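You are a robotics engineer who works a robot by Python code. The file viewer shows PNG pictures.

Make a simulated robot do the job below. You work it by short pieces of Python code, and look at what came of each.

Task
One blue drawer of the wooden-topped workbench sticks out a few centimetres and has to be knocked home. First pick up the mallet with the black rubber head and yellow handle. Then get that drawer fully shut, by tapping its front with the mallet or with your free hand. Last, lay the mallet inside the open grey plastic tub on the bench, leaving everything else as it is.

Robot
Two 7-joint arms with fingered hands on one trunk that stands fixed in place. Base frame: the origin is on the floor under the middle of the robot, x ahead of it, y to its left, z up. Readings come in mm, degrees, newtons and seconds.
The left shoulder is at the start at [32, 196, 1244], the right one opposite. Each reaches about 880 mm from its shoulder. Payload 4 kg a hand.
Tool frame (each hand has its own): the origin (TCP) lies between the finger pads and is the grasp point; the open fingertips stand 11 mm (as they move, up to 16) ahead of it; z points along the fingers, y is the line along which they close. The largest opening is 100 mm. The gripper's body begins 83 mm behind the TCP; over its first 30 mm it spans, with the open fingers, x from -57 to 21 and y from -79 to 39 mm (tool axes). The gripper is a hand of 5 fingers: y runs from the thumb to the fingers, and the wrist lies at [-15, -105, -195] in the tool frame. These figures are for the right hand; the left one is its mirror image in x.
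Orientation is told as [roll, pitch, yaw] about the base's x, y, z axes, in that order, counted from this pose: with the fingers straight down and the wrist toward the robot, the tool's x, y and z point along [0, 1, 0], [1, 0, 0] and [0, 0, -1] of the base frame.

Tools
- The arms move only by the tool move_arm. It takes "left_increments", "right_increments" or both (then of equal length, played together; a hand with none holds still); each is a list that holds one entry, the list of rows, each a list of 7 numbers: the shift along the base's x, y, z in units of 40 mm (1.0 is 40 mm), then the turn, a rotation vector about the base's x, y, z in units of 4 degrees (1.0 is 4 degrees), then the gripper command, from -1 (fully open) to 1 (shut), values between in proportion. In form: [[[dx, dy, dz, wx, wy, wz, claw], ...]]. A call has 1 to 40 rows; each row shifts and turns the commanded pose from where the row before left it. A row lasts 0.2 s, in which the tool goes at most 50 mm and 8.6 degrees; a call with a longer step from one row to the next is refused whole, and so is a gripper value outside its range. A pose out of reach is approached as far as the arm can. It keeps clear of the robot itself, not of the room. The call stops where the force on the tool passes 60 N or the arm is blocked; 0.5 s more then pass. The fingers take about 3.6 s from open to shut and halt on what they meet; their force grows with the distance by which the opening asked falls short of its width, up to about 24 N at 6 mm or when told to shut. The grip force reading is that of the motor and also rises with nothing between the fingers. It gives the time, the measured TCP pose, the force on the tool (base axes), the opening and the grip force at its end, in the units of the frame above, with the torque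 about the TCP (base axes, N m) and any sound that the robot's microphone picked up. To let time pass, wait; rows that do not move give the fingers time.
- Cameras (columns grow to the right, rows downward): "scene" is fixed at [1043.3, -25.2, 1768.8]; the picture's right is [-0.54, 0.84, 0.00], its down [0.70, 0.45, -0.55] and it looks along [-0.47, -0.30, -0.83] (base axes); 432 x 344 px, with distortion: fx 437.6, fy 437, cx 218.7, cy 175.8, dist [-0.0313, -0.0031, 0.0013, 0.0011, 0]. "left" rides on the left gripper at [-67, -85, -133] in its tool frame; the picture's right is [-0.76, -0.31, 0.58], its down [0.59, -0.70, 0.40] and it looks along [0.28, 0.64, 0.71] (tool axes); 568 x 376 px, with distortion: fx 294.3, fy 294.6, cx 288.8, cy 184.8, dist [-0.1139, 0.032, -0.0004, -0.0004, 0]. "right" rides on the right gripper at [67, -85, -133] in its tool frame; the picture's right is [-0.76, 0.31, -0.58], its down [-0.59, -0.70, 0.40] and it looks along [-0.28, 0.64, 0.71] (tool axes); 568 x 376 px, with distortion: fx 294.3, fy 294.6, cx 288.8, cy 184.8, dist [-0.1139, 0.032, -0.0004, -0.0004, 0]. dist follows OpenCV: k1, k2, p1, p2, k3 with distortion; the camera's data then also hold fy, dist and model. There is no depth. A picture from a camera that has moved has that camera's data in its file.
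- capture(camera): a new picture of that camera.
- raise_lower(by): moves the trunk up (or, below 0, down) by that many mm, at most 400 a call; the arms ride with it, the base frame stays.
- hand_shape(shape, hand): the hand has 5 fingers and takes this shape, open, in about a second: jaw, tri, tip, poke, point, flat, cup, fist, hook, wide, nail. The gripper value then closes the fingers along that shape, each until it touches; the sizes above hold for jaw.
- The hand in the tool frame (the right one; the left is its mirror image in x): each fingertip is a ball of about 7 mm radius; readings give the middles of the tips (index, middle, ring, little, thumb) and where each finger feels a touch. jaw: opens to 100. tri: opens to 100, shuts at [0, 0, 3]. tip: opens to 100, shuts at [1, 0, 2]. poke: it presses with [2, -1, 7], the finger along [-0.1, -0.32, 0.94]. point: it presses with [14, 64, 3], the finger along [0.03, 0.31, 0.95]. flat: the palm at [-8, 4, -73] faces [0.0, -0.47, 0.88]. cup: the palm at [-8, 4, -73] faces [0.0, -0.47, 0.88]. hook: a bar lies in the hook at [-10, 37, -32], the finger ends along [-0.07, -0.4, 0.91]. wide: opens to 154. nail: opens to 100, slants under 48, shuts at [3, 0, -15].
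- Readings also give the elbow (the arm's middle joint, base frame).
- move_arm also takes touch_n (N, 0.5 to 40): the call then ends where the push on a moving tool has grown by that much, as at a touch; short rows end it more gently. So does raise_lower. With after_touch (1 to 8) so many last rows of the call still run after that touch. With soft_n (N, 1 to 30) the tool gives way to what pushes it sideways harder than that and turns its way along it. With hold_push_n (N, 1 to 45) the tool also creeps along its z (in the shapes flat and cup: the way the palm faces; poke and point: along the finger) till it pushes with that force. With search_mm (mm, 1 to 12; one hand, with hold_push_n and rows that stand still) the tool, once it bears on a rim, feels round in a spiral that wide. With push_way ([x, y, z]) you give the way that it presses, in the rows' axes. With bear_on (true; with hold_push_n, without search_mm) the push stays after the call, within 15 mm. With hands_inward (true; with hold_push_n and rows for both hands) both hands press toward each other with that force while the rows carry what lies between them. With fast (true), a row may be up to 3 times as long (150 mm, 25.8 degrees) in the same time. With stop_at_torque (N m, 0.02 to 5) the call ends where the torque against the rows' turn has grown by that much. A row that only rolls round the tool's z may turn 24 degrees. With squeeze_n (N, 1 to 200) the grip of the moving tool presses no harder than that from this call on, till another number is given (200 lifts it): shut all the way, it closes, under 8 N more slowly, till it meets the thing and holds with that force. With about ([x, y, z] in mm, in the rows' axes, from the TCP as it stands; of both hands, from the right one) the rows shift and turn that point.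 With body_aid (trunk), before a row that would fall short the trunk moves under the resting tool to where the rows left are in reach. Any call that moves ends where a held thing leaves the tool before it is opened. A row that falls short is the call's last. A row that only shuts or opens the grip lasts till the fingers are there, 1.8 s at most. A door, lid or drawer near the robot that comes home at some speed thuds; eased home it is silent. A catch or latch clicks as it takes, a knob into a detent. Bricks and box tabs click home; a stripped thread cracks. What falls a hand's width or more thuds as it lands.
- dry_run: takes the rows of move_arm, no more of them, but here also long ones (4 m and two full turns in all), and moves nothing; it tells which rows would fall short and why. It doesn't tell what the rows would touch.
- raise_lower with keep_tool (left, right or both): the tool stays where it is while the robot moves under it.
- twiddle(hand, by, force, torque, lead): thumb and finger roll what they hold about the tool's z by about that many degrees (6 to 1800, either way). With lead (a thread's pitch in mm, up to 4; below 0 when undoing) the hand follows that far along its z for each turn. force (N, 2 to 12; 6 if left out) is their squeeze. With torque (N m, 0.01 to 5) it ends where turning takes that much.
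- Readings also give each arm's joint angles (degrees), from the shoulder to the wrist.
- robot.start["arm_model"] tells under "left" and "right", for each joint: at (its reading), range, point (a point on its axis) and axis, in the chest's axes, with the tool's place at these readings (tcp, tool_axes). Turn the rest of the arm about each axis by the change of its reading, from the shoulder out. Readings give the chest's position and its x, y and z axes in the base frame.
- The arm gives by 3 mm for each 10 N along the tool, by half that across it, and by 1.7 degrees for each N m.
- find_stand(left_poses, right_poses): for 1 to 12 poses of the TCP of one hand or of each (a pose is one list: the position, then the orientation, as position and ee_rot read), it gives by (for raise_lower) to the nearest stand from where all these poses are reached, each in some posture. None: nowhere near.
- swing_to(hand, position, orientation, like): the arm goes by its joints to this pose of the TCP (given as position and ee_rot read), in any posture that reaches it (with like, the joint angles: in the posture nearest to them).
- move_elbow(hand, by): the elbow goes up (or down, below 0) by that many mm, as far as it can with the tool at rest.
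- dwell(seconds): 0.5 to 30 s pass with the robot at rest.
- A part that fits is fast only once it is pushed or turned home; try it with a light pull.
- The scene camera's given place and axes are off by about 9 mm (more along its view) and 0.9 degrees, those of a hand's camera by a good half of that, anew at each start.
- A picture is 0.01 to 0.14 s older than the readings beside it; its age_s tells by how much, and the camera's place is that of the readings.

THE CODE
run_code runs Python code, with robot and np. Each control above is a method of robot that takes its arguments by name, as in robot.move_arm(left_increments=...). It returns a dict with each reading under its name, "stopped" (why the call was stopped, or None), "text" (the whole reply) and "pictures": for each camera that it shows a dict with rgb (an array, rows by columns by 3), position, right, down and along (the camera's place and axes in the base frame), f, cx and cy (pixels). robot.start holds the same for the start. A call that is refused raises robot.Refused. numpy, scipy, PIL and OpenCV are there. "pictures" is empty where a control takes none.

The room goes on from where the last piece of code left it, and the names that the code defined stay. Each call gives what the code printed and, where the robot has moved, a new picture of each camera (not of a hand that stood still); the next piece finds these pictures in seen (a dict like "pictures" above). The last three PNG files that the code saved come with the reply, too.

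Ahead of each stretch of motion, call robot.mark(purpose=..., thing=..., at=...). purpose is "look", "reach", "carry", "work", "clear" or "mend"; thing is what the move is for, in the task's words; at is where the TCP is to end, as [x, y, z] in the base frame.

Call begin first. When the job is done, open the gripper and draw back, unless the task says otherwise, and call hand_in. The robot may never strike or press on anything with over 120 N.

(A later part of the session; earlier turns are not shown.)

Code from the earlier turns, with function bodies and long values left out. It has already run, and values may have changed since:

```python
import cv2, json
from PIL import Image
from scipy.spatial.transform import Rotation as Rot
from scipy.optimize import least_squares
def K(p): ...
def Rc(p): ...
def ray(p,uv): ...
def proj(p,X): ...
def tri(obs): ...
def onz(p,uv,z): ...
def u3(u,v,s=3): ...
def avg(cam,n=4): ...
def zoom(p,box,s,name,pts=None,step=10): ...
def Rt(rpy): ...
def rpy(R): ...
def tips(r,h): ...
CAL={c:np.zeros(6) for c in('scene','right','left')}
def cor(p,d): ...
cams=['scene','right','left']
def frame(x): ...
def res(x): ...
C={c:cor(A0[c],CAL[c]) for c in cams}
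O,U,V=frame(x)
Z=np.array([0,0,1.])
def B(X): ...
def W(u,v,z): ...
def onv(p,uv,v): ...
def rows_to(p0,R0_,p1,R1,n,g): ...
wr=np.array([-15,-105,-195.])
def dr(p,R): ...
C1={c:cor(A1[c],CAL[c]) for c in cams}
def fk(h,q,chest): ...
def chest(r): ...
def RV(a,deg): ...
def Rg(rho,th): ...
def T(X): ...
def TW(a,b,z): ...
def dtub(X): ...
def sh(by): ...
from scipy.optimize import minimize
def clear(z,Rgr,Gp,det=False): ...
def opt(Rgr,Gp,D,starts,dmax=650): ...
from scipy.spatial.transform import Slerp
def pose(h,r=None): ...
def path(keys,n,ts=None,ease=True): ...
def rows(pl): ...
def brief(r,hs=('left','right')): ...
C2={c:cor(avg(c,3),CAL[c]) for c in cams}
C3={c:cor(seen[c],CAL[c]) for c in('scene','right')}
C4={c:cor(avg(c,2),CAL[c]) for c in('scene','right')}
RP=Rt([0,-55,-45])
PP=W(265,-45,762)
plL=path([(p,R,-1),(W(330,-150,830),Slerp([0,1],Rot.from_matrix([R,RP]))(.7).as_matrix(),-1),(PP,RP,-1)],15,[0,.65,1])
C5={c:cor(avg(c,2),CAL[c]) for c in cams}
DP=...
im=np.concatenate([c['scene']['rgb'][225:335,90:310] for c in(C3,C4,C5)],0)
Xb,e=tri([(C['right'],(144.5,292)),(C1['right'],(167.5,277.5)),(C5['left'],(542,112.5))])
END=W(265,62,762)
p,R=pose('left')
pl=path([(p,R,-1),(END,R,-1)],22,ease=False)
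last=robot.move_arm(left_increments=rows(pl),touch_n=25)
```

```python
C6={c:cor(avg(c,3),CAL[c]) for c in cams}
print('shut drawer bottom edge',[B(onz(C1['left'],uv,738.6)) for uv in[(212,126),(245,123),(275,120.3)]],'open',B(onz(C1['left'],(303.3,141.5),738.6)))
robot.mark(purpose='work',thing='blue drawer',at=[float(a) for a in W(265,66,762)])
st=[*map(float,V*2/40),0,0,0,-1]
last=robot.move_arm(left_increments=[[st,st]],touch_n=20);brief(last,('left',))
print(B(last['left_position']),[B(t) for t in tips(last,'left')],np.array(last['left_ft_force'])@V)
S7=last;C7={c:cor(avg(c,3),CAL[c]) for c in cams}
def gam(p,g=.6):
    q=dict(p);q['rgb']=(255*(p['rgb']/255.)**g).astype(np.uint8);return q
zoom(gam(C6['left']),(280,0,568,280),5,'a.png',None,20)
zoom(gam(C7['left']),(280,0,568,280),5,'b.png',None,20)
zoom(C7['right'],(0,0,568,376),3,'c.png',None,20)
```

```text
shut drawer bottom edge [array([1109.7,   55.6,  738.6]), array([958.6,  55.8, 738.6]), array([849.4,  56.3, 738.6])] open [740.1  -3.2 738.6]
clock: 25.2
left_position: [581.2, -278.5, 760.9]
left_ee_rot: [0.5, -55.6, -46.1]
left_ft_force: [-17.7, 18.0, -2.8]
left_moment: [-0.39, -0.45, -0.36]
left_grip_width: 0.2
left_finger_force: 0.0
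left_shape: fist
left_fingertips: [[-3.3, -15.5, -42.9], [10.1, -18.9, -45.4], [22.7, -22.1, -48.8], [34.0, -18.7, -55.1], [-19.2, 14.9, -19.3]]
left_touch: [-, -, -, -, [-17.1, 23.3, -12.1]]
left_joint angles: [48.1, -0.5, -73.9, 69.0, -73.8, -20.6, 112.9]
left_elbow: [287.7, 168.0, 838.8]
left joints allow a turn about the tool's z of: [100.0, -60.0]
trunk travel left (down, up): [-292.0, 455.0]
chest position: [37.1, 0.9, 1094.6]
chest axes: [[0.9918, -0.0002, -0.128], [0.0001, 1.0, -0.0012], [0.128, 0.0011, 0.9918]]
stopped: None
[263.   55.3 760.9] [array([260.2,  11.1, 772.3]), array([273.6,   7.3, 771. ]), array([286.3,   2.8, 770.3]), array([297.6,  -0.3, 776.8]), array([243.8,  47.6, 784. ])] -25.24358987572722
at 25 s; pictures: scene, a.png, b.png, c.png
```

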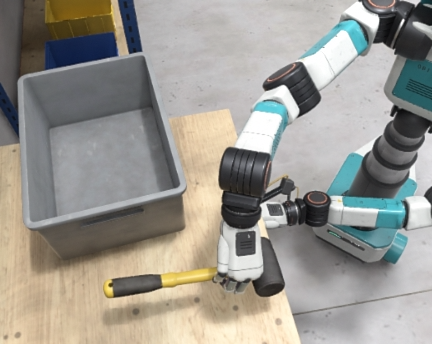

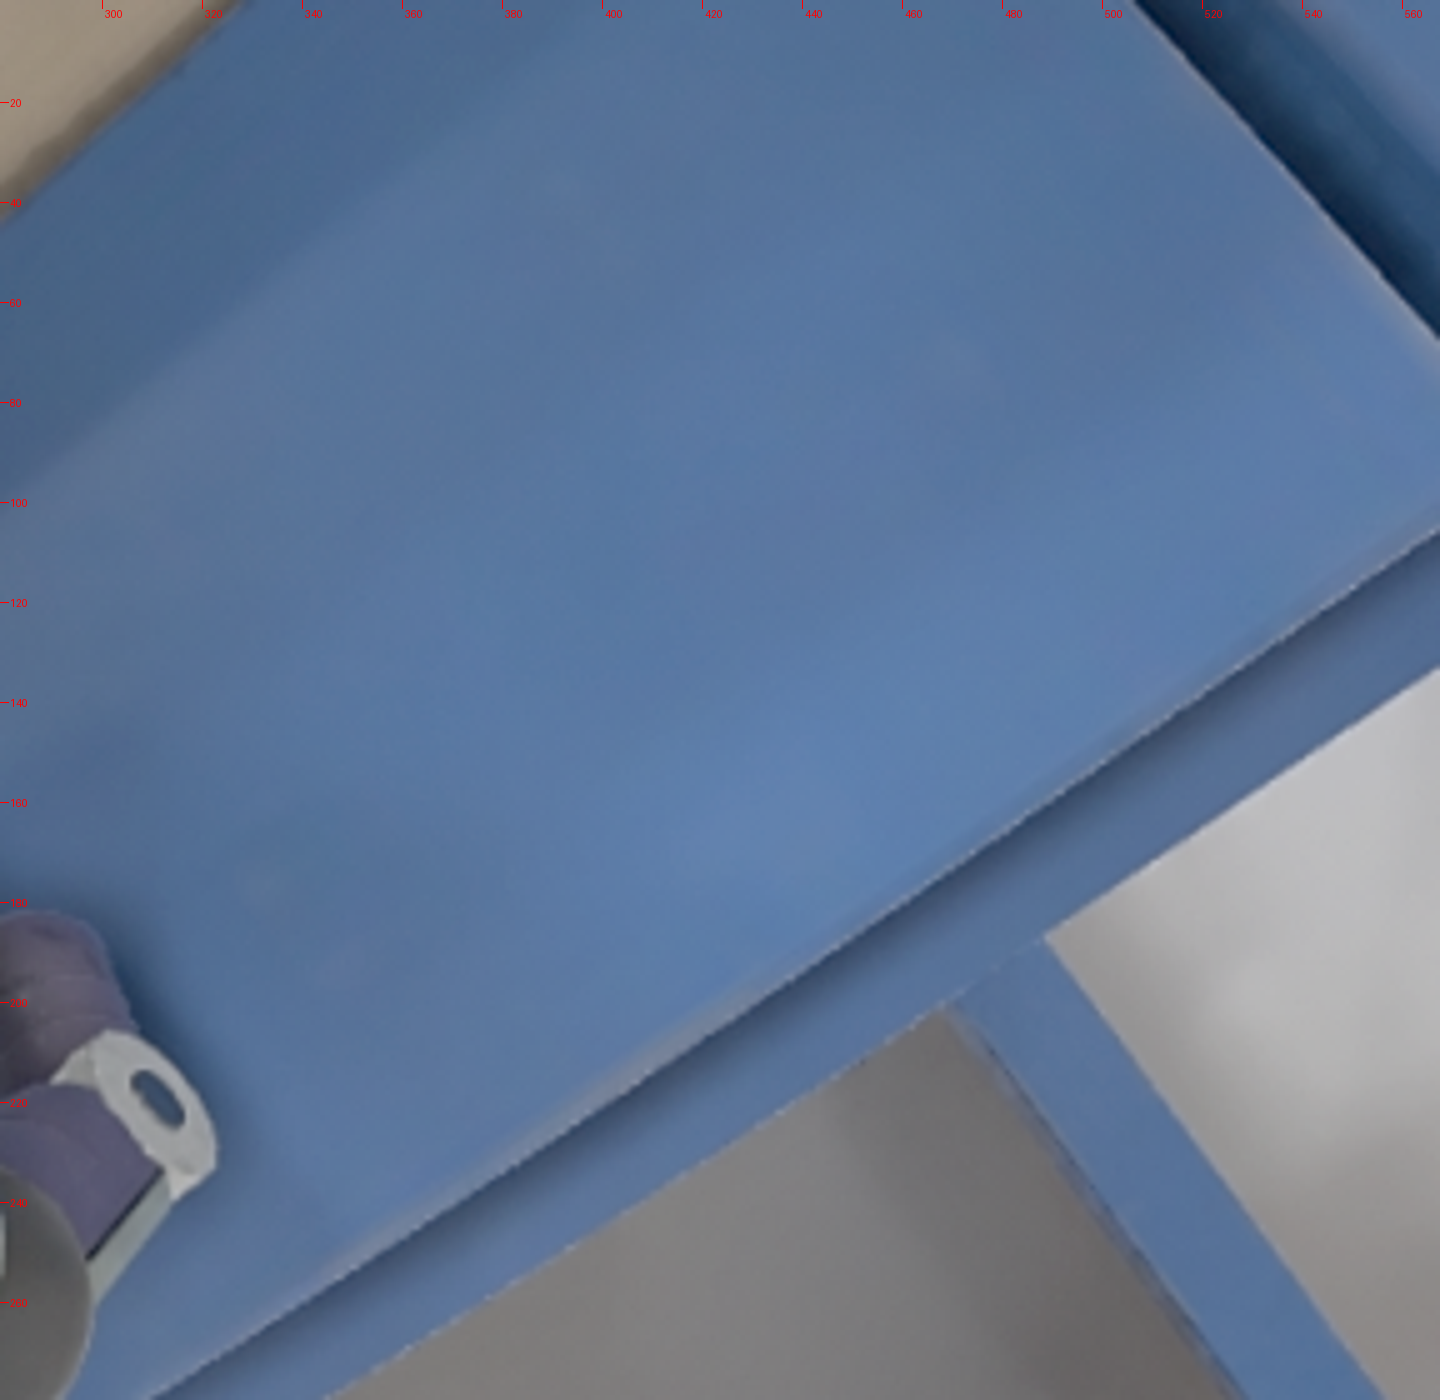

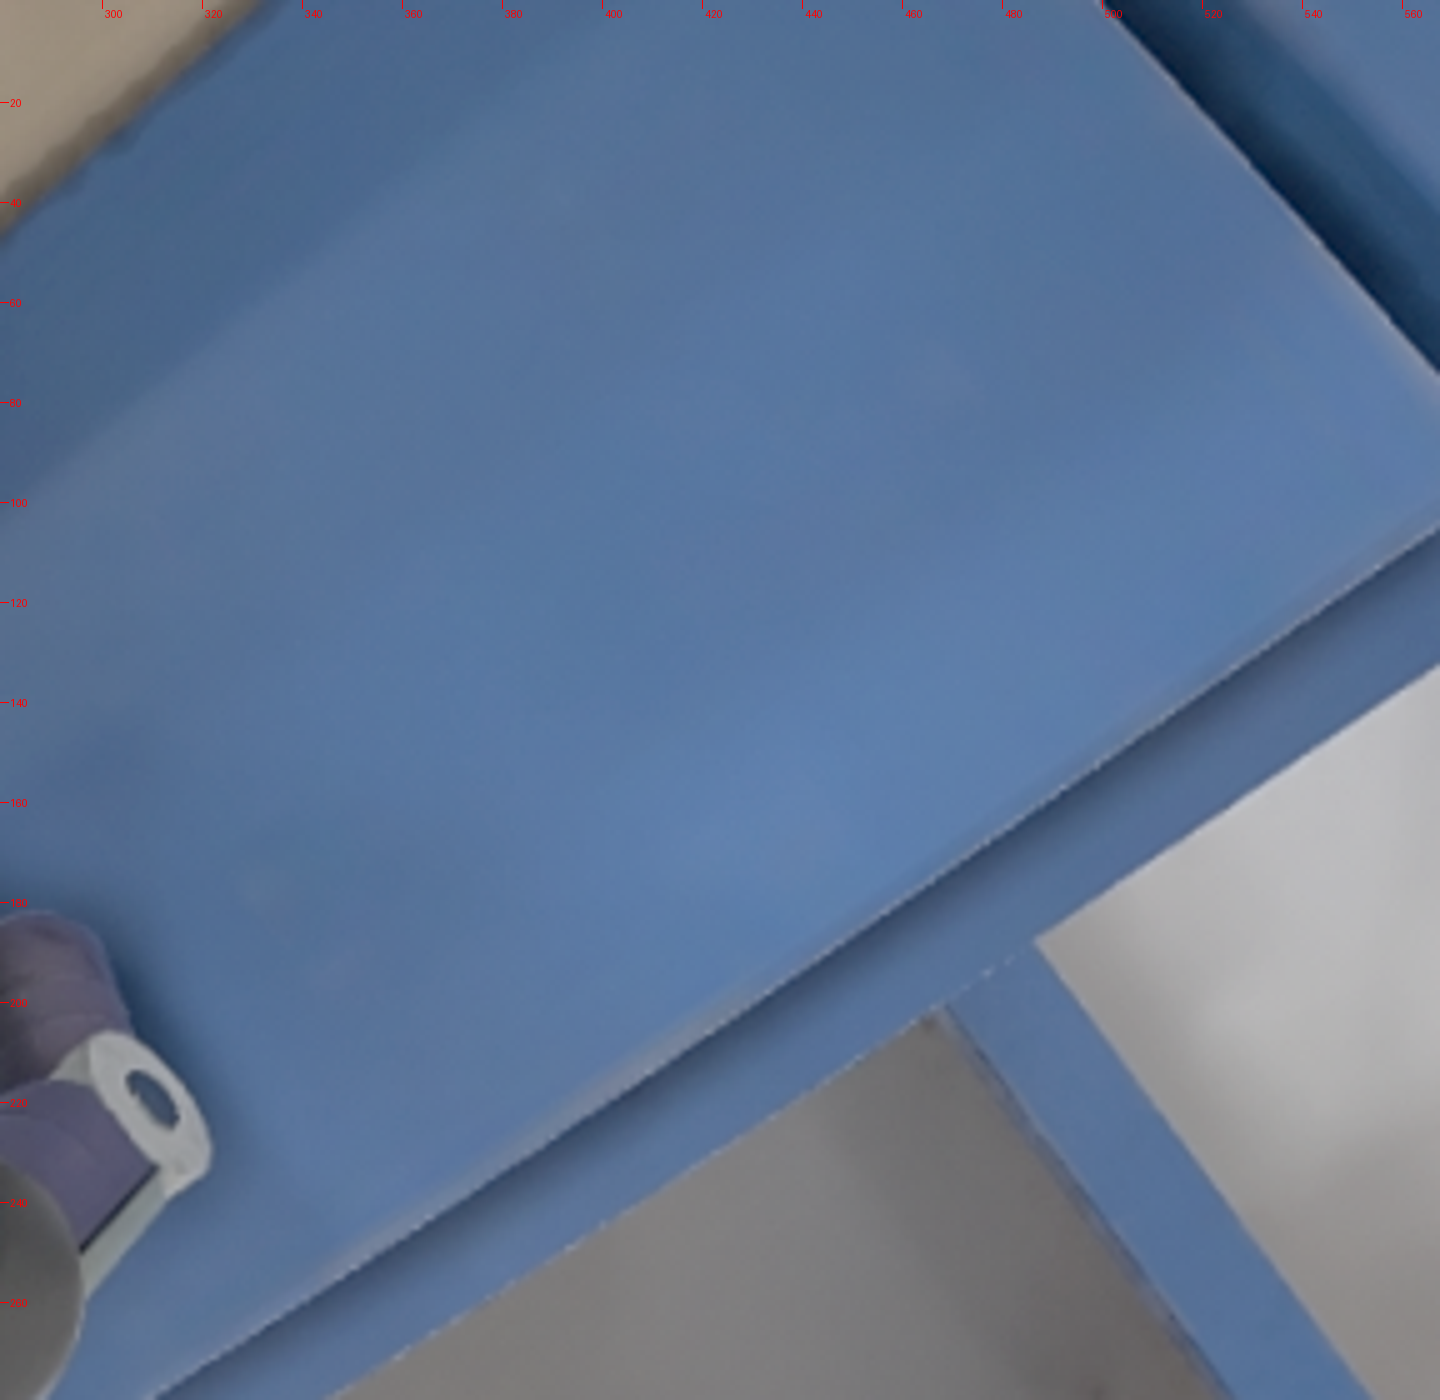

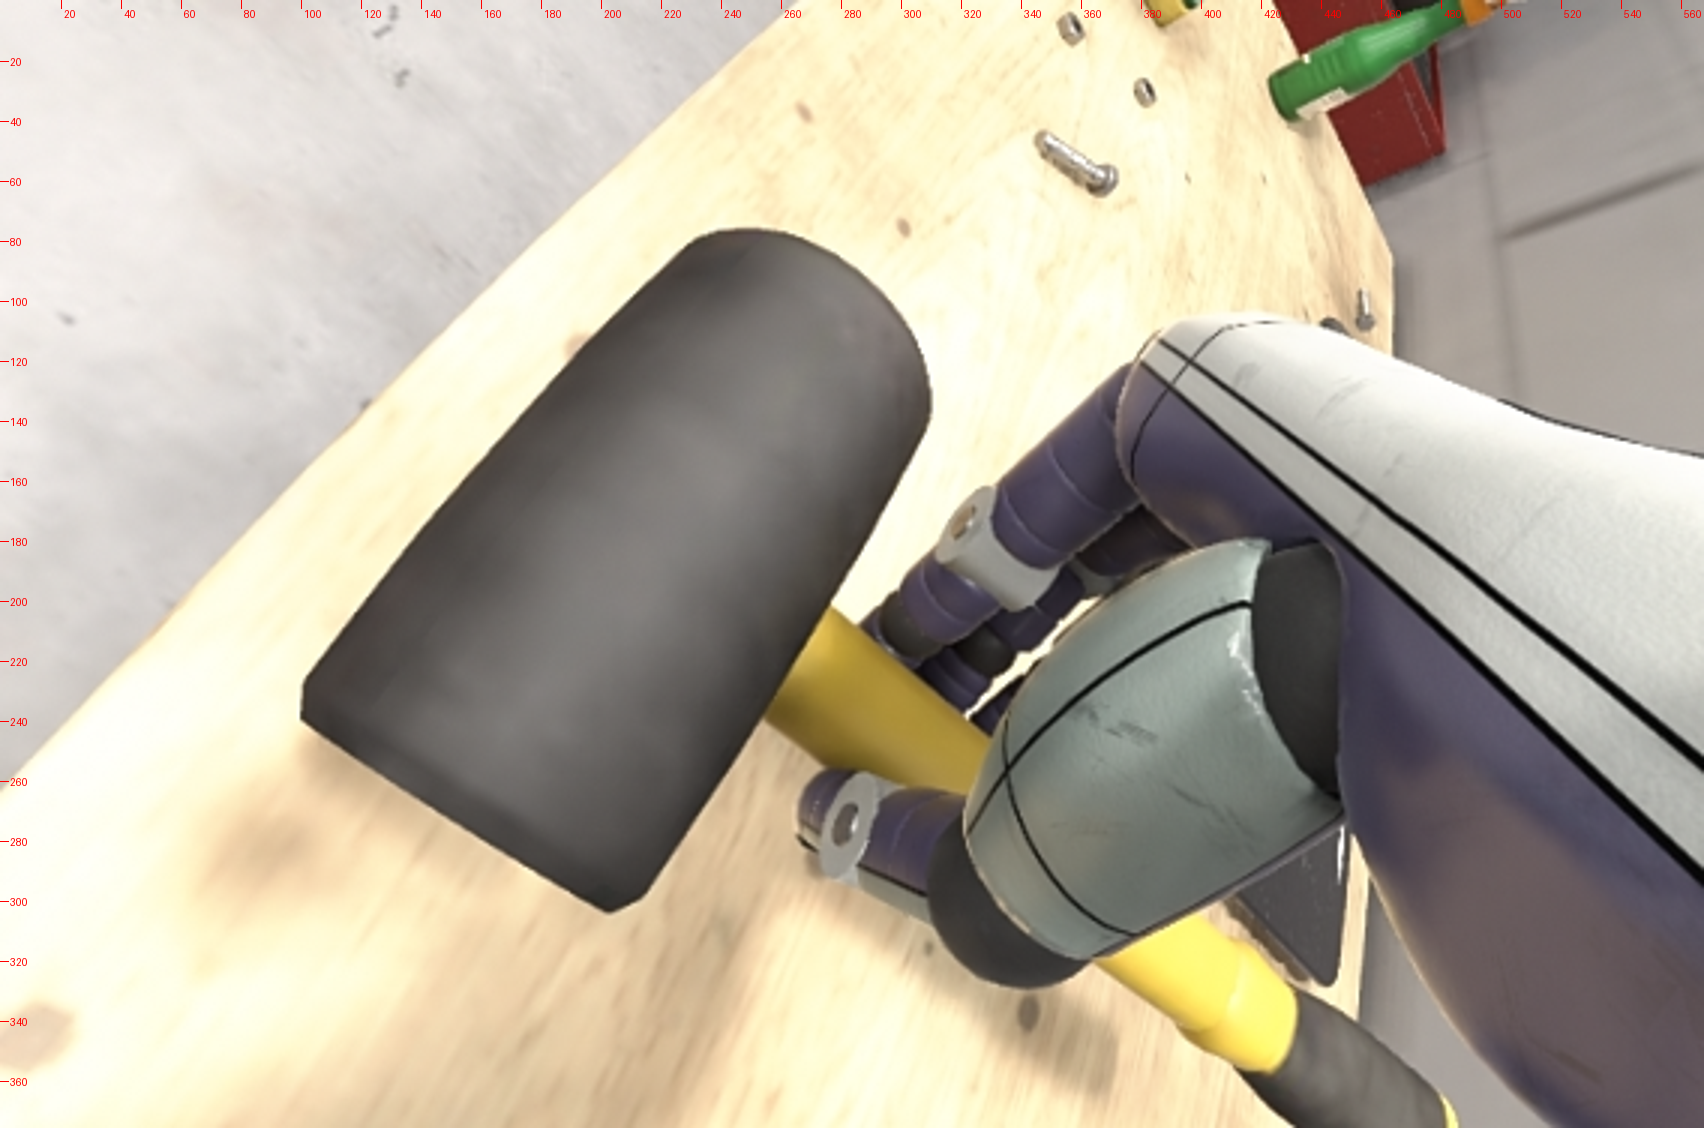

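```python
from scipy.spatial import ConvexHull
def headcontour(p,seed,thr=150):
    im=p['rgb'].astype(int);m=((im[...,0]<thr)&(np.abs(im[...,0]-im[...,2])<45)).astype(np.uint8)
    m=cv2.morphologyEx(m,cv2.MORPH_OPEN,cv2.getStructuringElement(cv2.MORPH_ELLIPSE,(9,9)))
    n,l=cv2.connectedComponents(m);m=(l==l[seed[1],seed[0]]).astype(np.uint8)
    return max(cv2.findContours(m,cv2.RETR_EXTERNAL,cv2.CHAIN_APPROX_NONE)[0],key=len)[::3,0].astype(float)
def headpts(r,h,c=2.5):
    t=np.linspace(0,2*np.pi,48,endpoint=False)
    return np.concatenate([np.stack([np.full(48,su),rr*np.cos(t),rr*np.sin(t)],1) for su,rr in((-h,r-c-.5),(-h+c,r-.5),(0,r),(h-c,r-.5),(h,r-c-.5))])
def hulld(uv,pts):
    e=ConvexHull(uv).equations;return (pts@e[:,:2].T+e[:,2]).max(1)+.4
RM0=np.array([-U,V,Z]).T  # mallet frame: x head axis, y to tail, z up
def mp(v): return W(490,66,929)+v[:3],RM0@Rot.from_rotvec(np.radians(v[3:])).as_matrix()
obsA=[(C2['right'],headcontour(C2['right'],(190,200))),(C['scene'],headcontour(C['scene'],(253,285))),(C['left'],headcontour(C['left'],(430,88)))]
obsA[2]=(obsA[2][0],obsA[2][1][obsA[2][1][:,1]<100])
obsB=[(C7['right'],headcontour(C7['right'],(200,200)))]
def resm(x):
    r,h,Lt,Lg=x[12:];out=[];H=headpts(r,h)
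    pA,RA=mp(x[:6]);pB,RB=mp(x[6:12])
    for c,pts in obsA: out+=list(hulld(proj(c,pA+H@RA.T),pts)*.15)
    for c,pts in obsB: out+=list(hulld(proj(c,pB+H@RB.T),pts)*.4)
    out+=list(proj(C['scene'],pA+RA[:,1]*Lt)[0]-(106.6,318.5))+list(proj(C['scene'],pA+RA[:,1]*Lg)[0]-(158.5,307.3))
    out+=[(pA[2]-r-900.5)*.5,((pA+RA[:,1]*(Lt-15))[2]-913)*.5]
    out+=list(proj(C5['scene'],pB+RB[:,1]*Lt)[0]-(102.3,289.3))+list(proj(C5['scene'],pB+RB[:,1]*Lg)[0]-(160.5,281))
    out+=list(proj(C7['right'],pB+RB[:,1]*Lg)[0]-(421,341.8))
    return np.array(out)
so=least_squares(resm,np.r_[0,0,0,-3,0,0,-19,4,70,5,0,0,27.5,50,290,190],loss='soft_l1');xm=so.x;print(xm,so.cost,resm(xm)[-12:])
pB,RB=mp(xm[6:12]);print(B(pB),B(pB+RB[:,1]*xm[14]),B(pB+RB[:,0]*50),B(pB-RB[:,0]*50))
p,R=pose('right');Mp=R.T@(pB-p);MR=R.T@RB;print(Mp,(MR*100),Mp+MR[:,1]*55)
zoom(C7['right'],(80,40,520,376),3,'a.png',np.r_[proj(C7['right'],pB+headpts(*xm[12:14])@RB.T),proj(C7['right'],[pB+RB[:,1]*d for d in range(0,291,10)])],20)
zoom(C7['scene'],(90,200,310,335),6,'b.png',np.r_[proj(C7['scene'],pB+headpts(*xm[12:14])[::3]@RB.T),proj(C7['scene'],[pB+RB[:,1]*d for d in range(0,291,10)])],20)
```

```text
[  2.9  -1.    1.3  -3.7  -0.3  -0.3 -18.1   3.5  68.2   7.2   6.4  -0.7  28.8  49.6 287.7 188.2] 18.709470201897062 [-0.3  0.1 -1.5 -0.   0.5 -0.2  0.2 -1.8 -0.2 -1.3 -0.4 -0.5]
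[479.7  50.7 997.2] [ 474.2  336.1 1033.1] [430.   50.4 991.6] [ 529.4   50.9 1002.8]
[54.1 -1.9 -9.2] [[  3.2 -99.6  -8.1]
 [-97.3  -1.3 -23. ]
 [ 22.8   8.7 -97. ]] [-0.7 -2.5 -4.4]
at 25 s; pictures: a.png, b.png
```

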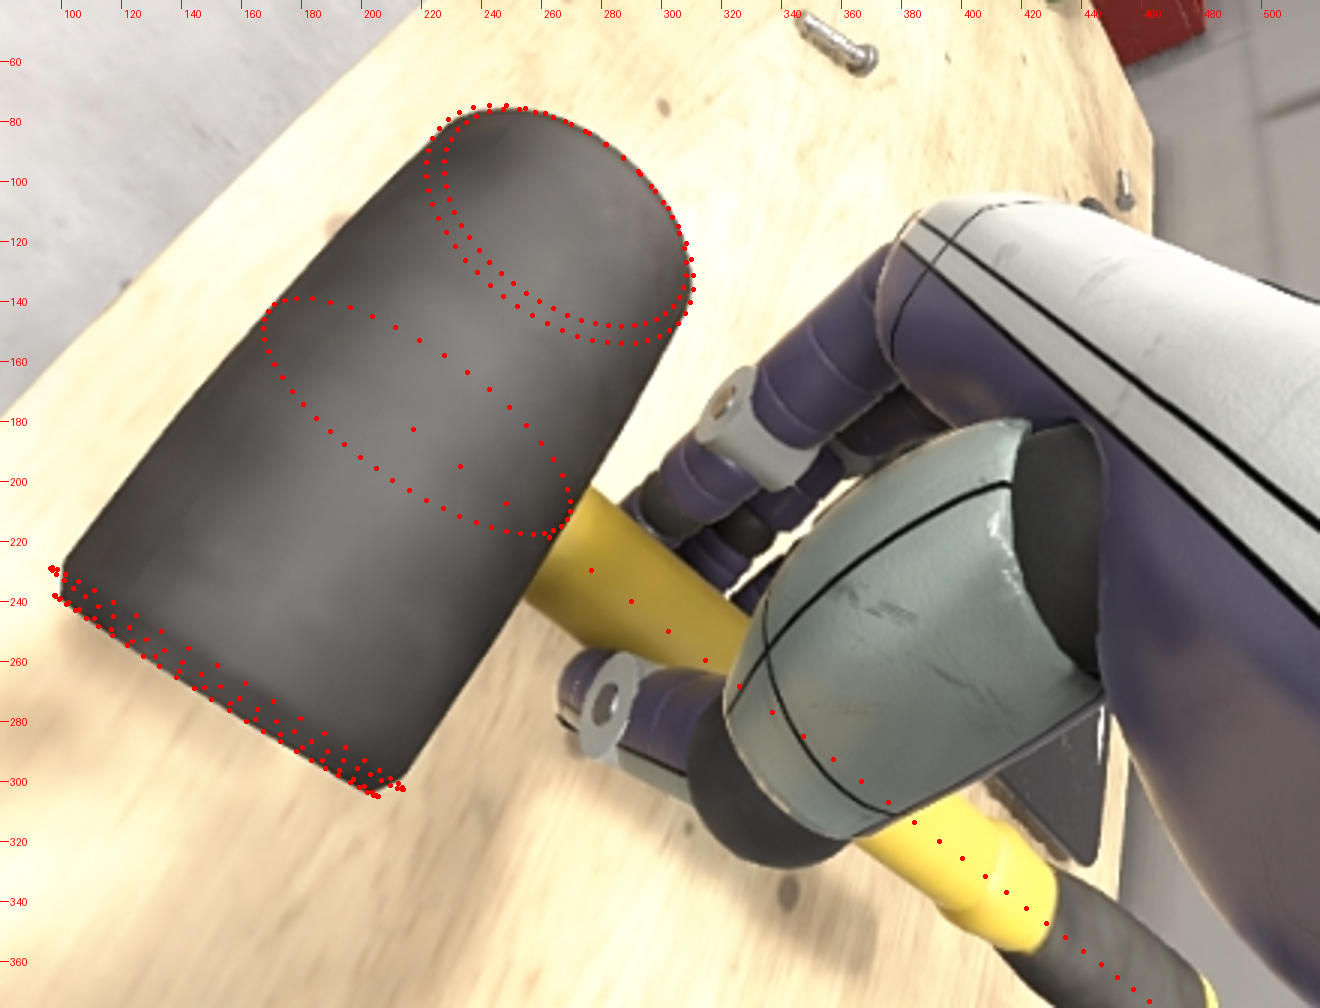

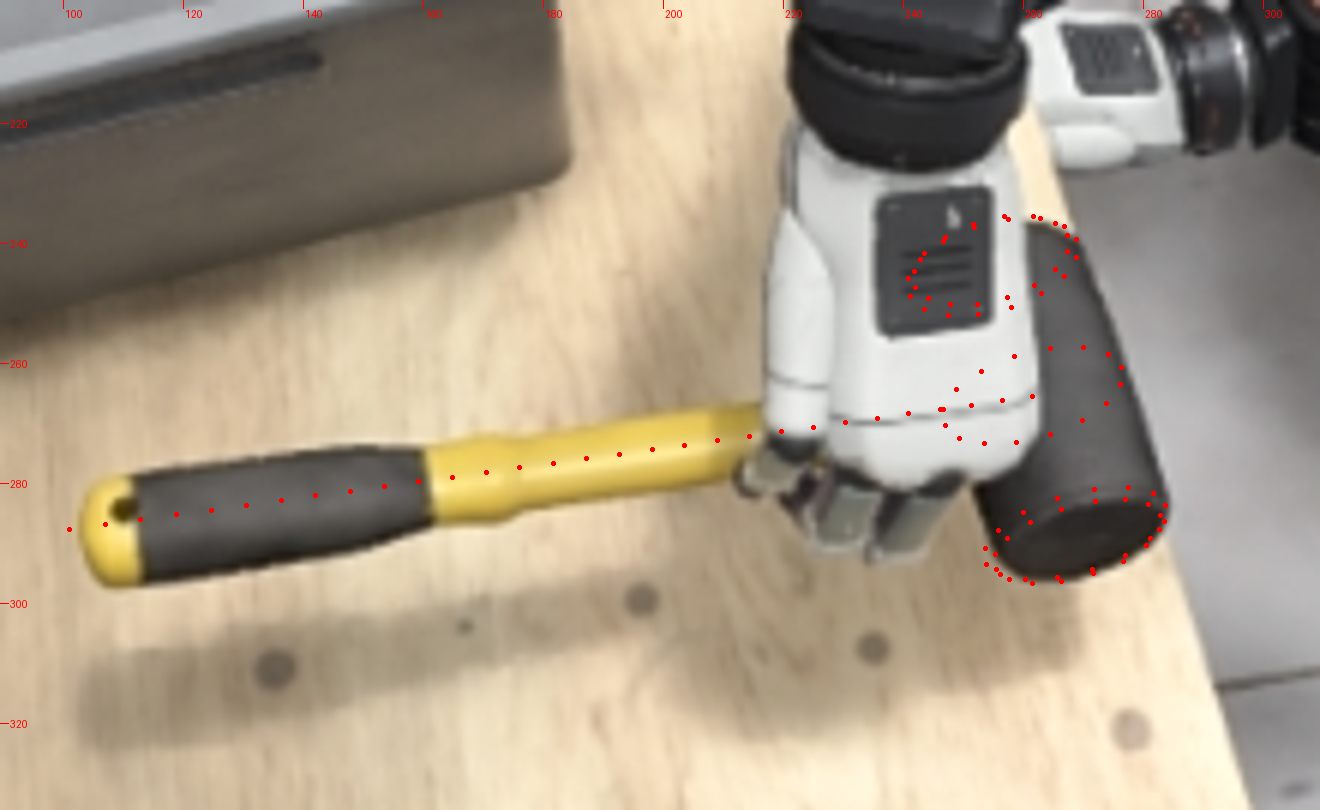

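```python
pA,RA=mp([0.5,-1,0.5,-3.3,0,0])
Rgr=RA@MR.T;Gp=pA-Rgr@Mp;print(B(Gp),rpy(Rgr))
def opt2(D,by,dmax=652):
    def full(y): return np.r_[y[:5],by]
    out=[]
    for z0 in([45,-10,58,0,0],[70,-40,80,0,0],[65,-60,92,2,0]):
        cons=dict(type='ineq',fun=lambda y:(lambda c,dp,d:np.r_[c-y[5],D-dp,dmax-d])(*clear(full(y),Rgr,Gp)))
        r=minimize(lambda y:-y[5]+0.002*y[4]**2+0.0005*y[3]**2,np.r_[z0,-10],constraints=[cons],method='SLSQP',options=dict(maxiter=80))
        c,dp,d=clear(full(r.x),Rgr,Gp)
        if dp<D+.5 and d<dmax+1: out.append((c.min(),full(r.x)))
    return max(out,key=lambda v:v[0]) if out else None
for by in(-50,-100,-150,-200):
    for D in(1,4,8):
        o=opt2(D,by)
        if o: 
            p_,R_,c,dp,d,w=clear(o[1],Rgr,Gp,True);print(by,D,o[1],c,round(dp,1),round(d),w,rpy(R_))
```

```text
[491.1 121.3 921.4] [-1.4 13.2 46.6]
-50 1 [ 65.5 -55.9  97.1  -1.4   0.2 -50. ] [ 25.2  17.4 122.9  17.8  17.4  37.2  22.8  17.4] 1.0 652 [  63.  -109.3 1142.1] [ -1.1  14.6 -50.5]
-50 4 [ 67.5 -53.7  97.2  -1.    1.  -50. ] [ 23.3  19.6 120.6  19.6  19.6  37.4  23.7  19.6] 4.0 652 [  62.8 -109.  1144.4] [ -0.4  14.2 -50.4]
-50 8 [ 68.7 -48.5  98.1   0.    1.9 -50. ] [ 21.7  21.7 114.6  21.7  21.7  37.5  25.4  21.9] 8.0 652 [  62.1 -108.6 1146.8] [  0.6  13.1 -51.1]
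-100 1 [  67.6  -47.5   89.6   -1.4    0.2 -100. ] [ 27.9  15.5 124.   35.1  15.2  35.9  32.5  15.2] 1.0 649 [  58.2 -100.1 1142.1] [ -1.1  14.6 -43. ]
-100 4 [  72.5  -61.2   93.    -5.9    1.  -100. ] [ 20.9  22.  132.1  23.7  22.6  37.   29.6  20.7] 4.0 652 [  61.4  -97.8 1148.1] [ -0.2  19.1 -46.1]
-100 8 [  74.1  -59.7   89.2   -5.7    1.9 -100. ] [ 22.2  22.2 135.1  22.2  22.2  34.5  31.5  23.7] 8.0 652 [  56.9  -96.3 1151.4] [  0.8  18.9 -42. ]
-150 1 [  64.9  -61.7   97.1   -1.4    0.2 -150. ] [ 25.8  16.8 128.8  12.1  12.1  31.3  17.   12.1] 1.0 630 [  62.4 -115.1 1142.1] [ -1.1  14.6 -50.5]
-150 4 [  67.2  -67.3   94.1   -5.3    0.4 -150. ] [ 25.4  17.1 137.1  17.1  17.1  31.9  22.   17.1] 4.0 638 [  59.3 -105.9 1148. ] [ -0.9  18.5 -47.4]
-150 8 [  70.7  -65.1   93.8   -7.7   -1.1 -150. ] [ 21.8  20.3 134.4  20.3  20.3  33.6  31.   20.3] 6.8 652 [  67.   -94.  1152.8] [ -2.3  20.9 -47.6]
-200 1 [  65.6  -65.1   97.    -1.4    0.2 -200. ] [ 25.2  17.4 132.3   9.    9.   27.8  13.6   9. ] 1.0 625 [  63.  -118.5 1142.1] [ -1.1  14.6 -50.4]
-200 4 [  63.7  -72.1   93.8   -5.5    0.5 -200. ] [ 29.1  13.4 142.2  13.4  13.4  27.   17.5  13.4] 4.0 631 [  55.1 -110.3 1148.1] [ -0.7  18.6 -47.1]
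-200 8 [  67.4  -68.3   93.8   -7.4   -3.2 -200. ] [ 24.7  17.1 137.6  17.1  17.1  31.4  27.9  17.1] 8.0 649 [  71.8  -97.3 1154.6] [ -4.6  20.6 -48.4]
at 25 s; pictures: none, as the robot has not moved
```

```python
LB=W(285,-130,775)
robot.mark(purpose='clear',thing='blue drawer',at=[float(a) for a in LB])
p,R=pose('left')
pl=path([(W(265,66,762),RP,-1),(LB,RP,-1)],8)
last=robot.move_arm(left_increments=rows(pl));brief(last)
S8=last;C8={c:cor(avg(c,3),CAL[c]) for c in cams}
zoom(gam(C8['left'],.7),(200,0,568,280),4,'a.png',proj(C8['left'],[W(101.4,56,738.6),W(101.4,56,856),W(101.4,-2,738.6)]),20)
o1,d1=ray(C['right'],(400,342));o2,d2=ray(C['scene'],(131,25))
tt=np.linalg.solve(np.array([d1[:2],-d2[:2]]).T,(o2-o1)[:2]);print('rack upright',o1+d1*tt[0],B(o1+d1*tt[0]))
```

```text
clock: 27.3
left_position: [465.5, -131.2, 774.9]
left_ee_rot: [-0.2, -55.1, -44.7]
left_ft_force: [-0.4, -0.9, -0.6]
left_moment: [-0.01, 0.01, -0.01]
left_grip_width: 0.2
left_finger_force: 0.1
left_shape: fist
left_fingertips: [[-3.3, -15.5, -42.9], [10.1, -18.9, -45.4], [22.7, -22.1, -48.8], [34.0, -18.7, -55.1], [-19.9, 17.2, -20.2]]
left_joint angles: [39.5, 29.6, -78.5, 111.5, -57.9, -32.0, 94.8]
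left_elbow: [227.3, 338.3, 829.7]
right_position: [771.1, -160.5, 997.5]
right_ee_rot: [-12.0, 6.8, 43.8]
right_ft_force: [0.8, 0.1, -4.1]
right_moment: [-0.03, -0.03, 0.02]
right_grip_width: 11.1
right_finger_force: 23.7
right_shape: jaw
right_fingertips: [[4.6, 12.2, 3.4], [-11.1, 13.7, 4.2], [-27.5, 16.1, -0.3], [-42.9, 10.2, -10.6], [-0.8, -17.1, 3.2]]
right_touch: [[6.1, 11.0, -3.2], [-11.8, 9.6, 0.7], [-28.6, 10.4, 1.6], -, [0.0, -13.0, 1.8]]
right_joint angles: [94.3, 12.8, -43.4, 37.9, 54.9, -81.8, -32.8]
right_elbow: [396.1, -249.8, 1094.7]
left joints allow a turn about the tool's z of: [220.0, -100.0]
trunk travel left (down, up): [-292.0, 455.0]
chest position: [40.1, 0.2, 1094.5]
chest axes: [[0.9915, -0.0001, -0.1299], [0.0001, 1.0, 0.0001], [0.1299, -0.0002, 0.9915]]
stopped: None
rack upright [ 455.7 -626.1 1015. ] [ -71.6  212.1 1015. ]
at 27 s; pictures: scene, left, a.png
```

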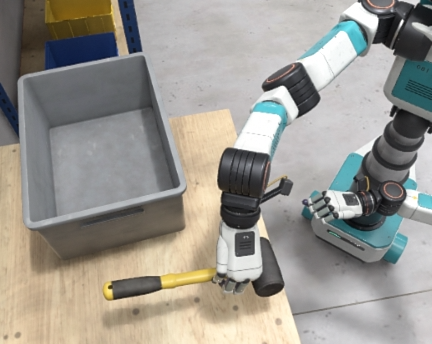

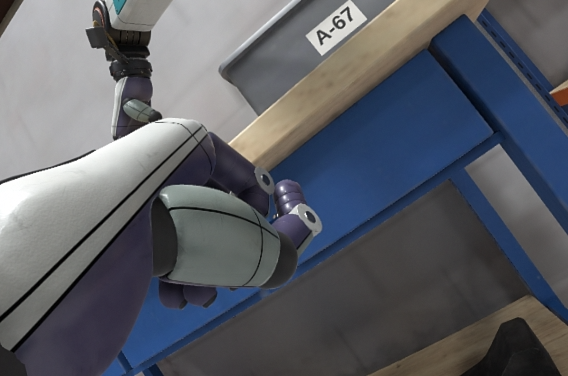

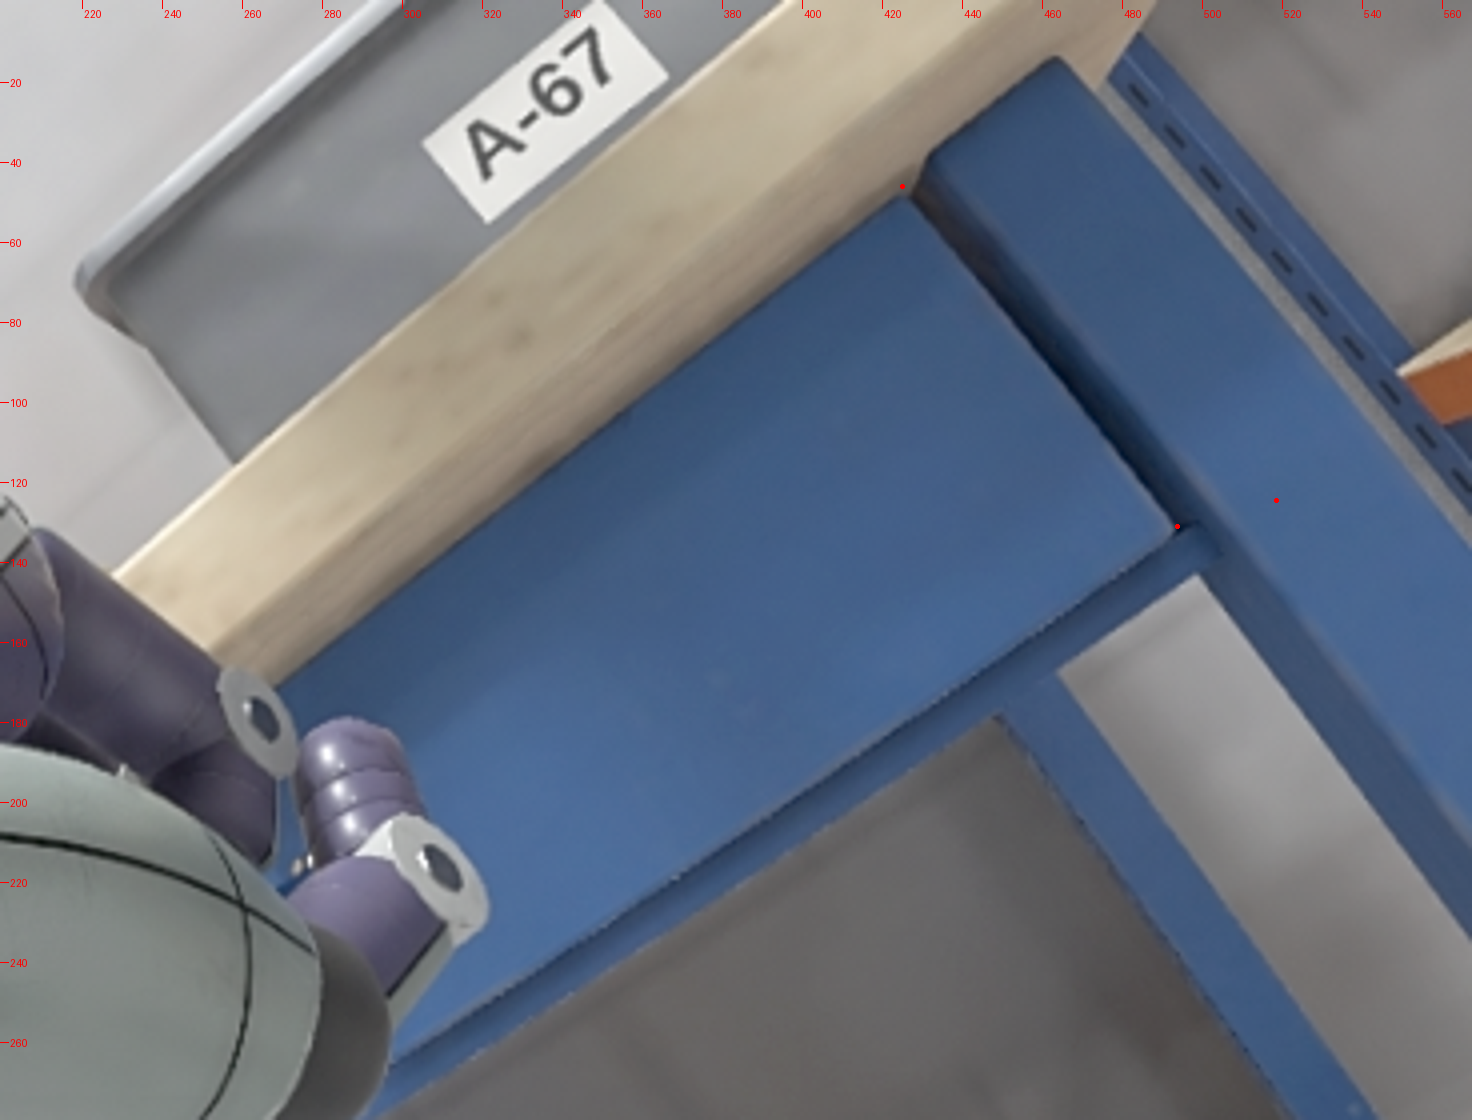

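```python
o1,d1=ray(C8['left'],(520,60));o2,d2=ray(C['scene'],(131,25))
tt=np.linalg.solve(np.array([d1[:2],-d2[:2]]).T,(o2-o1)[:2]);print('rack upright',B(o1+d1*tt[0]))
print('tub corner',B(tri([(C8['left'],(219,67)),(C['scene'],(184.5,188.5)),(C['right'],u3(893,125))])[0]))
PF,RF,c,dp,d,w=clear([66.5,-64,93.5,-5,0.4,-150],Rgr,Gp,True);print(T(PF),rpy(RF),c,dp,d,w)
ML=np.r_[headpts(28.8,50)[::3],[[16*np.cos(t),y,12.5*np.sin(t)] for y in range(30,281,10) for t in np.linspace(0,6.28,8)],[[0,288,0]]]@MR.T+Mp
p,R=pose('right')
RO=RV(RF[:,0],-12)@RF
PO=TW(66.5,-62,1140)
def report(pl):
    for p_,R_,g in pl:
        m=p_+ML@R_.T;w=p_+R_@wr;s_=sh(-150);fa=w+np.outer(np.linspace(0,300,21),(s_-w)/np.linalg.norm(s_-w))
        print(B(p_),rpy(R_),'mallet',dtub(m).min().round(),'minu',((m-O)@U).min().round(),'cam',(dtub(p_+R_@[74,-101,-151])-18).round(),'arm',(dtub(fa).min()-44).round(),'reach',np.linalg.norm(w-s_).round())
Rm=RV(V,7)@R
keys=[(p,R,1),(W(462,92,1105),RV(Z,-6)@Rm,1),(W(370,150,1150),Slerp([0,1],Rot.from_matrix([Rm,RO]))(.42).as_matrix(),1),(PO,RO,1)]
plC=path(keys,26,[0,.3,.58,1]);report(plC)
plD=path([(PO,RO,1),(TW(66.5,-63,1000),RF,1),(PF,RF,1)],10,[0,.65,1]);print();report(plD)
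print(robot.dry_run(right_increments=rows(plC+plD[1:]))['text']);print(np.abs(np.array(rows(plC))).max(1))
```

```text
rack upright [-41.9 211.7 782.3]
tub corner [ 333.5  166.  1079.1]
[ 66.5 -64.  929.3] [ -0.9  18.2 -46.8] [ 26.5  16.  134.6  21.3  17.9  33.5  24.6  16.3] 3.720081337495344 639.4585473650097 [  58.3 -103.8 1147.5]
[480.7 106.3 997.5] [-12.    6.8  43.8] mallet 105.0 minu 427.0 cam 158.0 arm 110.0 reach 646.0
[ 479.7  105.3 1005.7] [-12.    6.4  43.4] mallet 102.0 minu 426.0 cam 162.0 arm 116.0 reach 645.0
[ 478.5  104.2 1015.9] [-12.    5.8  43. ] mallet 99.0 minu 425.0 cam 166.0 arm 124.0 reach 643.0
[ 477.   102.8 1027.8] [-12.    5.2  42.4] mallet 95.0 minu 424.0 cam 172.0 arm 133.0 reach 641.0
[ 475.1  101.2 1040.8] [-12.    4.5  41.8] mallet 91.0 minu 423.0 cam 179.0 arm 143.0 reach 639.0
[ 473.    99.5 1054.6] [-12.    3.6  41.1] mallet 86.0 minu 421.0 cam 188.0 arm 154.0 reach 637.0
[ 470.6   97.7 1068.6] [-12.    2.8  40.3] mallet 81.0 minu 419.0 cam 196.0 arm 165.0 reach 635.0
[ 467.9   95.8 1082.2] [-12.    1.8  39.5] mallet 79.0 minu 417.0 cam 205.0 arm 176.0 reach 632.0
[ 464.9   93.8 1094.9] [-11.9   0.8  38.6] mallet 78.0 minu 415.0 cam 214.0 arm 187.0 reach 629.0
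[ 461.7   91.8 1106. ] [-11.8  -0.2  37.3] mallet 77.0 minu 411.0 cam 223.0 arm 197.0 reach 625.0
[ 453.9   94.  1116.7] [-10.8  -0.4  31.9] mallet 62.0 minu 382.0 cam 234.0 arm 208.0 reach 623.0
[ 440.   102.1 1127.4] [-9.7 -0.4 26.3] mallet 55.0 minu 348.0 cam 239.0 arm 216.0 reach 622.0
[ 421.7  114.4 1137.1] [-8.7 -0.4 20.6] mallet 56.0 minu 310.0 cam 241.0 arm 223.0 reach 621.0
[ 401.3  128.6 1144.7] [-7.6 -0.3 14.9] mallet 58.0 minu 270.0 cam 240.0 arm 226.0 reach 621.0
[ 381.1  142.6 1149.2] [-6.6 -0.   9.2] mallet 60.0 minu 232.0 cam 237.0 arm 227.0 reach 621.0
[ 363.2  154.4 1150. ] [-5.7  0.4  3.3] mallet 60.0 minu 198.0 cam 232.0 arm 225.0 reach 620.0
[ 346.   165.5 1150. ] [-4.8  0.8 -2.8] mallet 60.0 minu 165.0 cam 228.0 arm 223.0 reach 620.0
[ 329.   176.7 1149.8] [-4.1  1.3 -8.7] mallet 52.0 minu 135.0 cam 223.0 arm 221.0 reach 621.0
[ 312.4  187.6 1149.4] [ -3.4   1.9 -14.4] mallet 47.0 minu 108.0 cam 218.0 arm 218.0 reach 623.0
[ 296.2  198.3 1148.8] [ -2.8   2.5 -19.9] mallet 42.0 minu 82.0 cam 213.0 arm 216.0 reach 626.0
[ 280.7  208.6 1148. ] [ -2.3   3.1 -25. ] mallet 37.0 minu 59.0 cam 209.0 arm 212.0 reach 629.0
[ 266.1  218.3 1146.9] [ -1.9   3.8 -29.8] mallet 36.0 minu 39.0 cam 206.0 arm 209.0 reach 632.0
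[ 252.6  227.4 1145.6] [ -1.5   4.4 -34.2] mallet 35.0 minu 22.0 cam 203.0 arm 205.0 reach 636.0
[ 240.4  235.7 1144.1] [ -1.3   4.9 -38.1] mallet 36.0 minu 8.0 cam 202.0 arm 202.0 reach 640.0
[ 229.6  242.9 1142.6] [ -1.1   5.4 -41.5] mallet 39.0 minu -3.0 cam 200.0 arm 199.0 reach 644.0
[ 220.6  249.1 1141.2] [ -0.9   5.9 -44.4] mallet 43.0 minu -13.0 cam 200.0 arm 196.0 reach 647.0
[ 213.4  253.9 1140. ] [ -0.8   6.2 -46.6] mallet 44.0 minu -19.0 cam 199.0 arm 194.0 reach 650.0

[ 213.4  253.9 1140. ] [ -0.8   6.2 -46.6] mallet 44.0 minu -19.0 cam 199.0 arm 194.0 reach 650.0
[ 213.4  253.9 1127.3] [ -0.8   7.2 -46.6] mallet 36.0 minu -19.0 cam 188.0 arm 184.0 reach 649.0
[ 213.4  253.8 1108.4] [ -0.8   8.8 -46.6] mallet 25.0 minu -19.0 cam 171.0 arm 169.0 reach 647.0
[ 213.4  253.6 1085. ] [ -0.8  10.8 -46.7] mallet 20.0 minu -19.0 cam 150.0 arm 150.0 reach 646.0
[ 213.4  253.5 1058.8] [ -0.8  13.  -46.7] mallet 20.0 minu -19.0 cam 127.0 arm 129.0 reach 646.0
[ 213.4  253.2 1031.4] [ -0.8  15.4 -46.7] mallet 20.0 minu -19.0 cam 104.0 arm 106.0 reach 648.0
[ 213.4  253.  1004.4] [ -0.9  17.8 -46.8] mallet 21.0 minu -19.0 cam 81.0 arm 83.0 reach 650.0
[213.3 252.7 979.3] [ -0.9  18.2 -46.8] mallet 21.0 minu -19.0 cam 59.0 arm 61.0 reach 646.0
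[213.3 252.4 957.6] [ -0.9  18.2 -46.8] mallet 21.0 minu -19.0 cam 39.0 arm 42.0 reach 643.0
[213.3 252.1 940.5] [ -0.9  18.2 -46.8] mallet 21.0 minu -19.0 cam 25.0 arm 26.0 reach 641.0
[213.3 251.9 929.3] [ -0.9  18.2 -46.8] mallet 21.0 minu -19.0 cam 18.0 arm 16.0 reach 639.0
every row is in reach
right fingertips at the last pose, as now bent (base frame): [[694.0, -456.0, 925.0], [684.0, -468.0, 923.0], [674.0, -482.0, 927.0], [662.0, -492.0, 939.0], [671.0, -440.0, 934.0]]
[[0.1 0.6 0.3 0.2 0.2 1.5 1. ]]
at 27 s; pictures: scene
```

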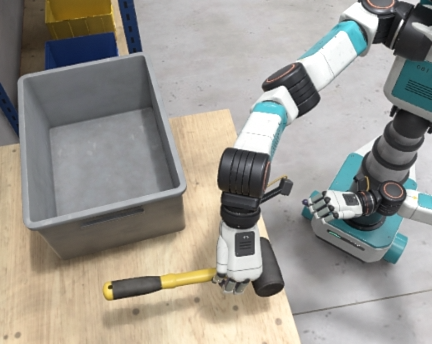

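```python
robot.mark(purpose='carry',thing='mallet',at=[float(a) for a in PF])
last=robot.move_arm(right_increments=rows(plC));brief(last,('right',))
S9=last;C9={c:cor(avg(c,2),CAL[c]) for c in('scene','right')}
def show(Cx,box=(0,30,260,290)):
    p,R=pose('right');pm=p+R@Mp;Rm_=R@MR
    X=np.r_[pm+headpts(*xm[12:14])[::3]@Rm_.T,[pm+Rm_[:,1]*d for d in range(0,291,10)]]
    rim=[TW(a,b,1082) for a in np.linspace(-186,186,17) for b in(-136,136)]+[TW(a,b,1082) for b in np.linspace(-136,136,13) for a in(-186,186)]
    fl=[TW(a,b,906) for a in np.linspace(-182,182,9) for b in(-132,132)]
    X2=np.array([x_ for x_ in np.r_[X,rim,fl] if (x_-Cx['right']['position'])@Cx['right']['along']/np.linalg.norm(x_-Cx['right']['position'])>.55])
    zoom(Cx['right'],(0,0,568,376),3,'a.png',proj(Cx['right'],X2),20)
    zoom(Cx['scene'],box,5,'b.png',proj(Cx['scene'],np.r_[X,rim]),20)
show(C9);print(T(last['right_position']))
```

```text
clock: 33.1
right_position: [686.1, -452.0, 1143.0]
right_ee_rot: [-0.9, 6.3, -46.8]
right_ft_force: [0.9, 0.8, -4.6]
right_moment: [-0.07, 0.03, 0.02]
right_grip_width: 10.8
right_finger_force: 23.8
right_shape: jaw
right_fingertips: [[4.6, 12.2, 3.4], [-11.1, 13.7, 4.2], [-27.9, 14.8, -0.2], [-42.9, 10.2, -10.6], [-0.8, -17.8, 2.7]]
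right_touch: [[5.9, 10.2, -3.1], [-13.2, 9.0, 1.1], [-27.9, 10.2, 1.1], -, [-1.2, -12.9, 1.8]]
right_joint angles: [110.4, 30.4, -46.8, 33.4, 29.9, -100.9, 32.7]
right_elbow: [352.0, -350.3, 1184.5]
right joints allow a turn about the tool's z of: [10.0, -50.0]
trunk travel left (down, up): [-292.0, 455.0]
chest position: [39.6, -0.6, 1095.2]
chest axes: [[0.9917, -0.0001, -0.1288], [0.0001, 1.0, 0.0002], [0.1288, -0.0002, 0.9917]]
stopped: None
[  67.6  -63.7 1143. ]
at 33 s; pictures: scene, right, a.png, b.png
```

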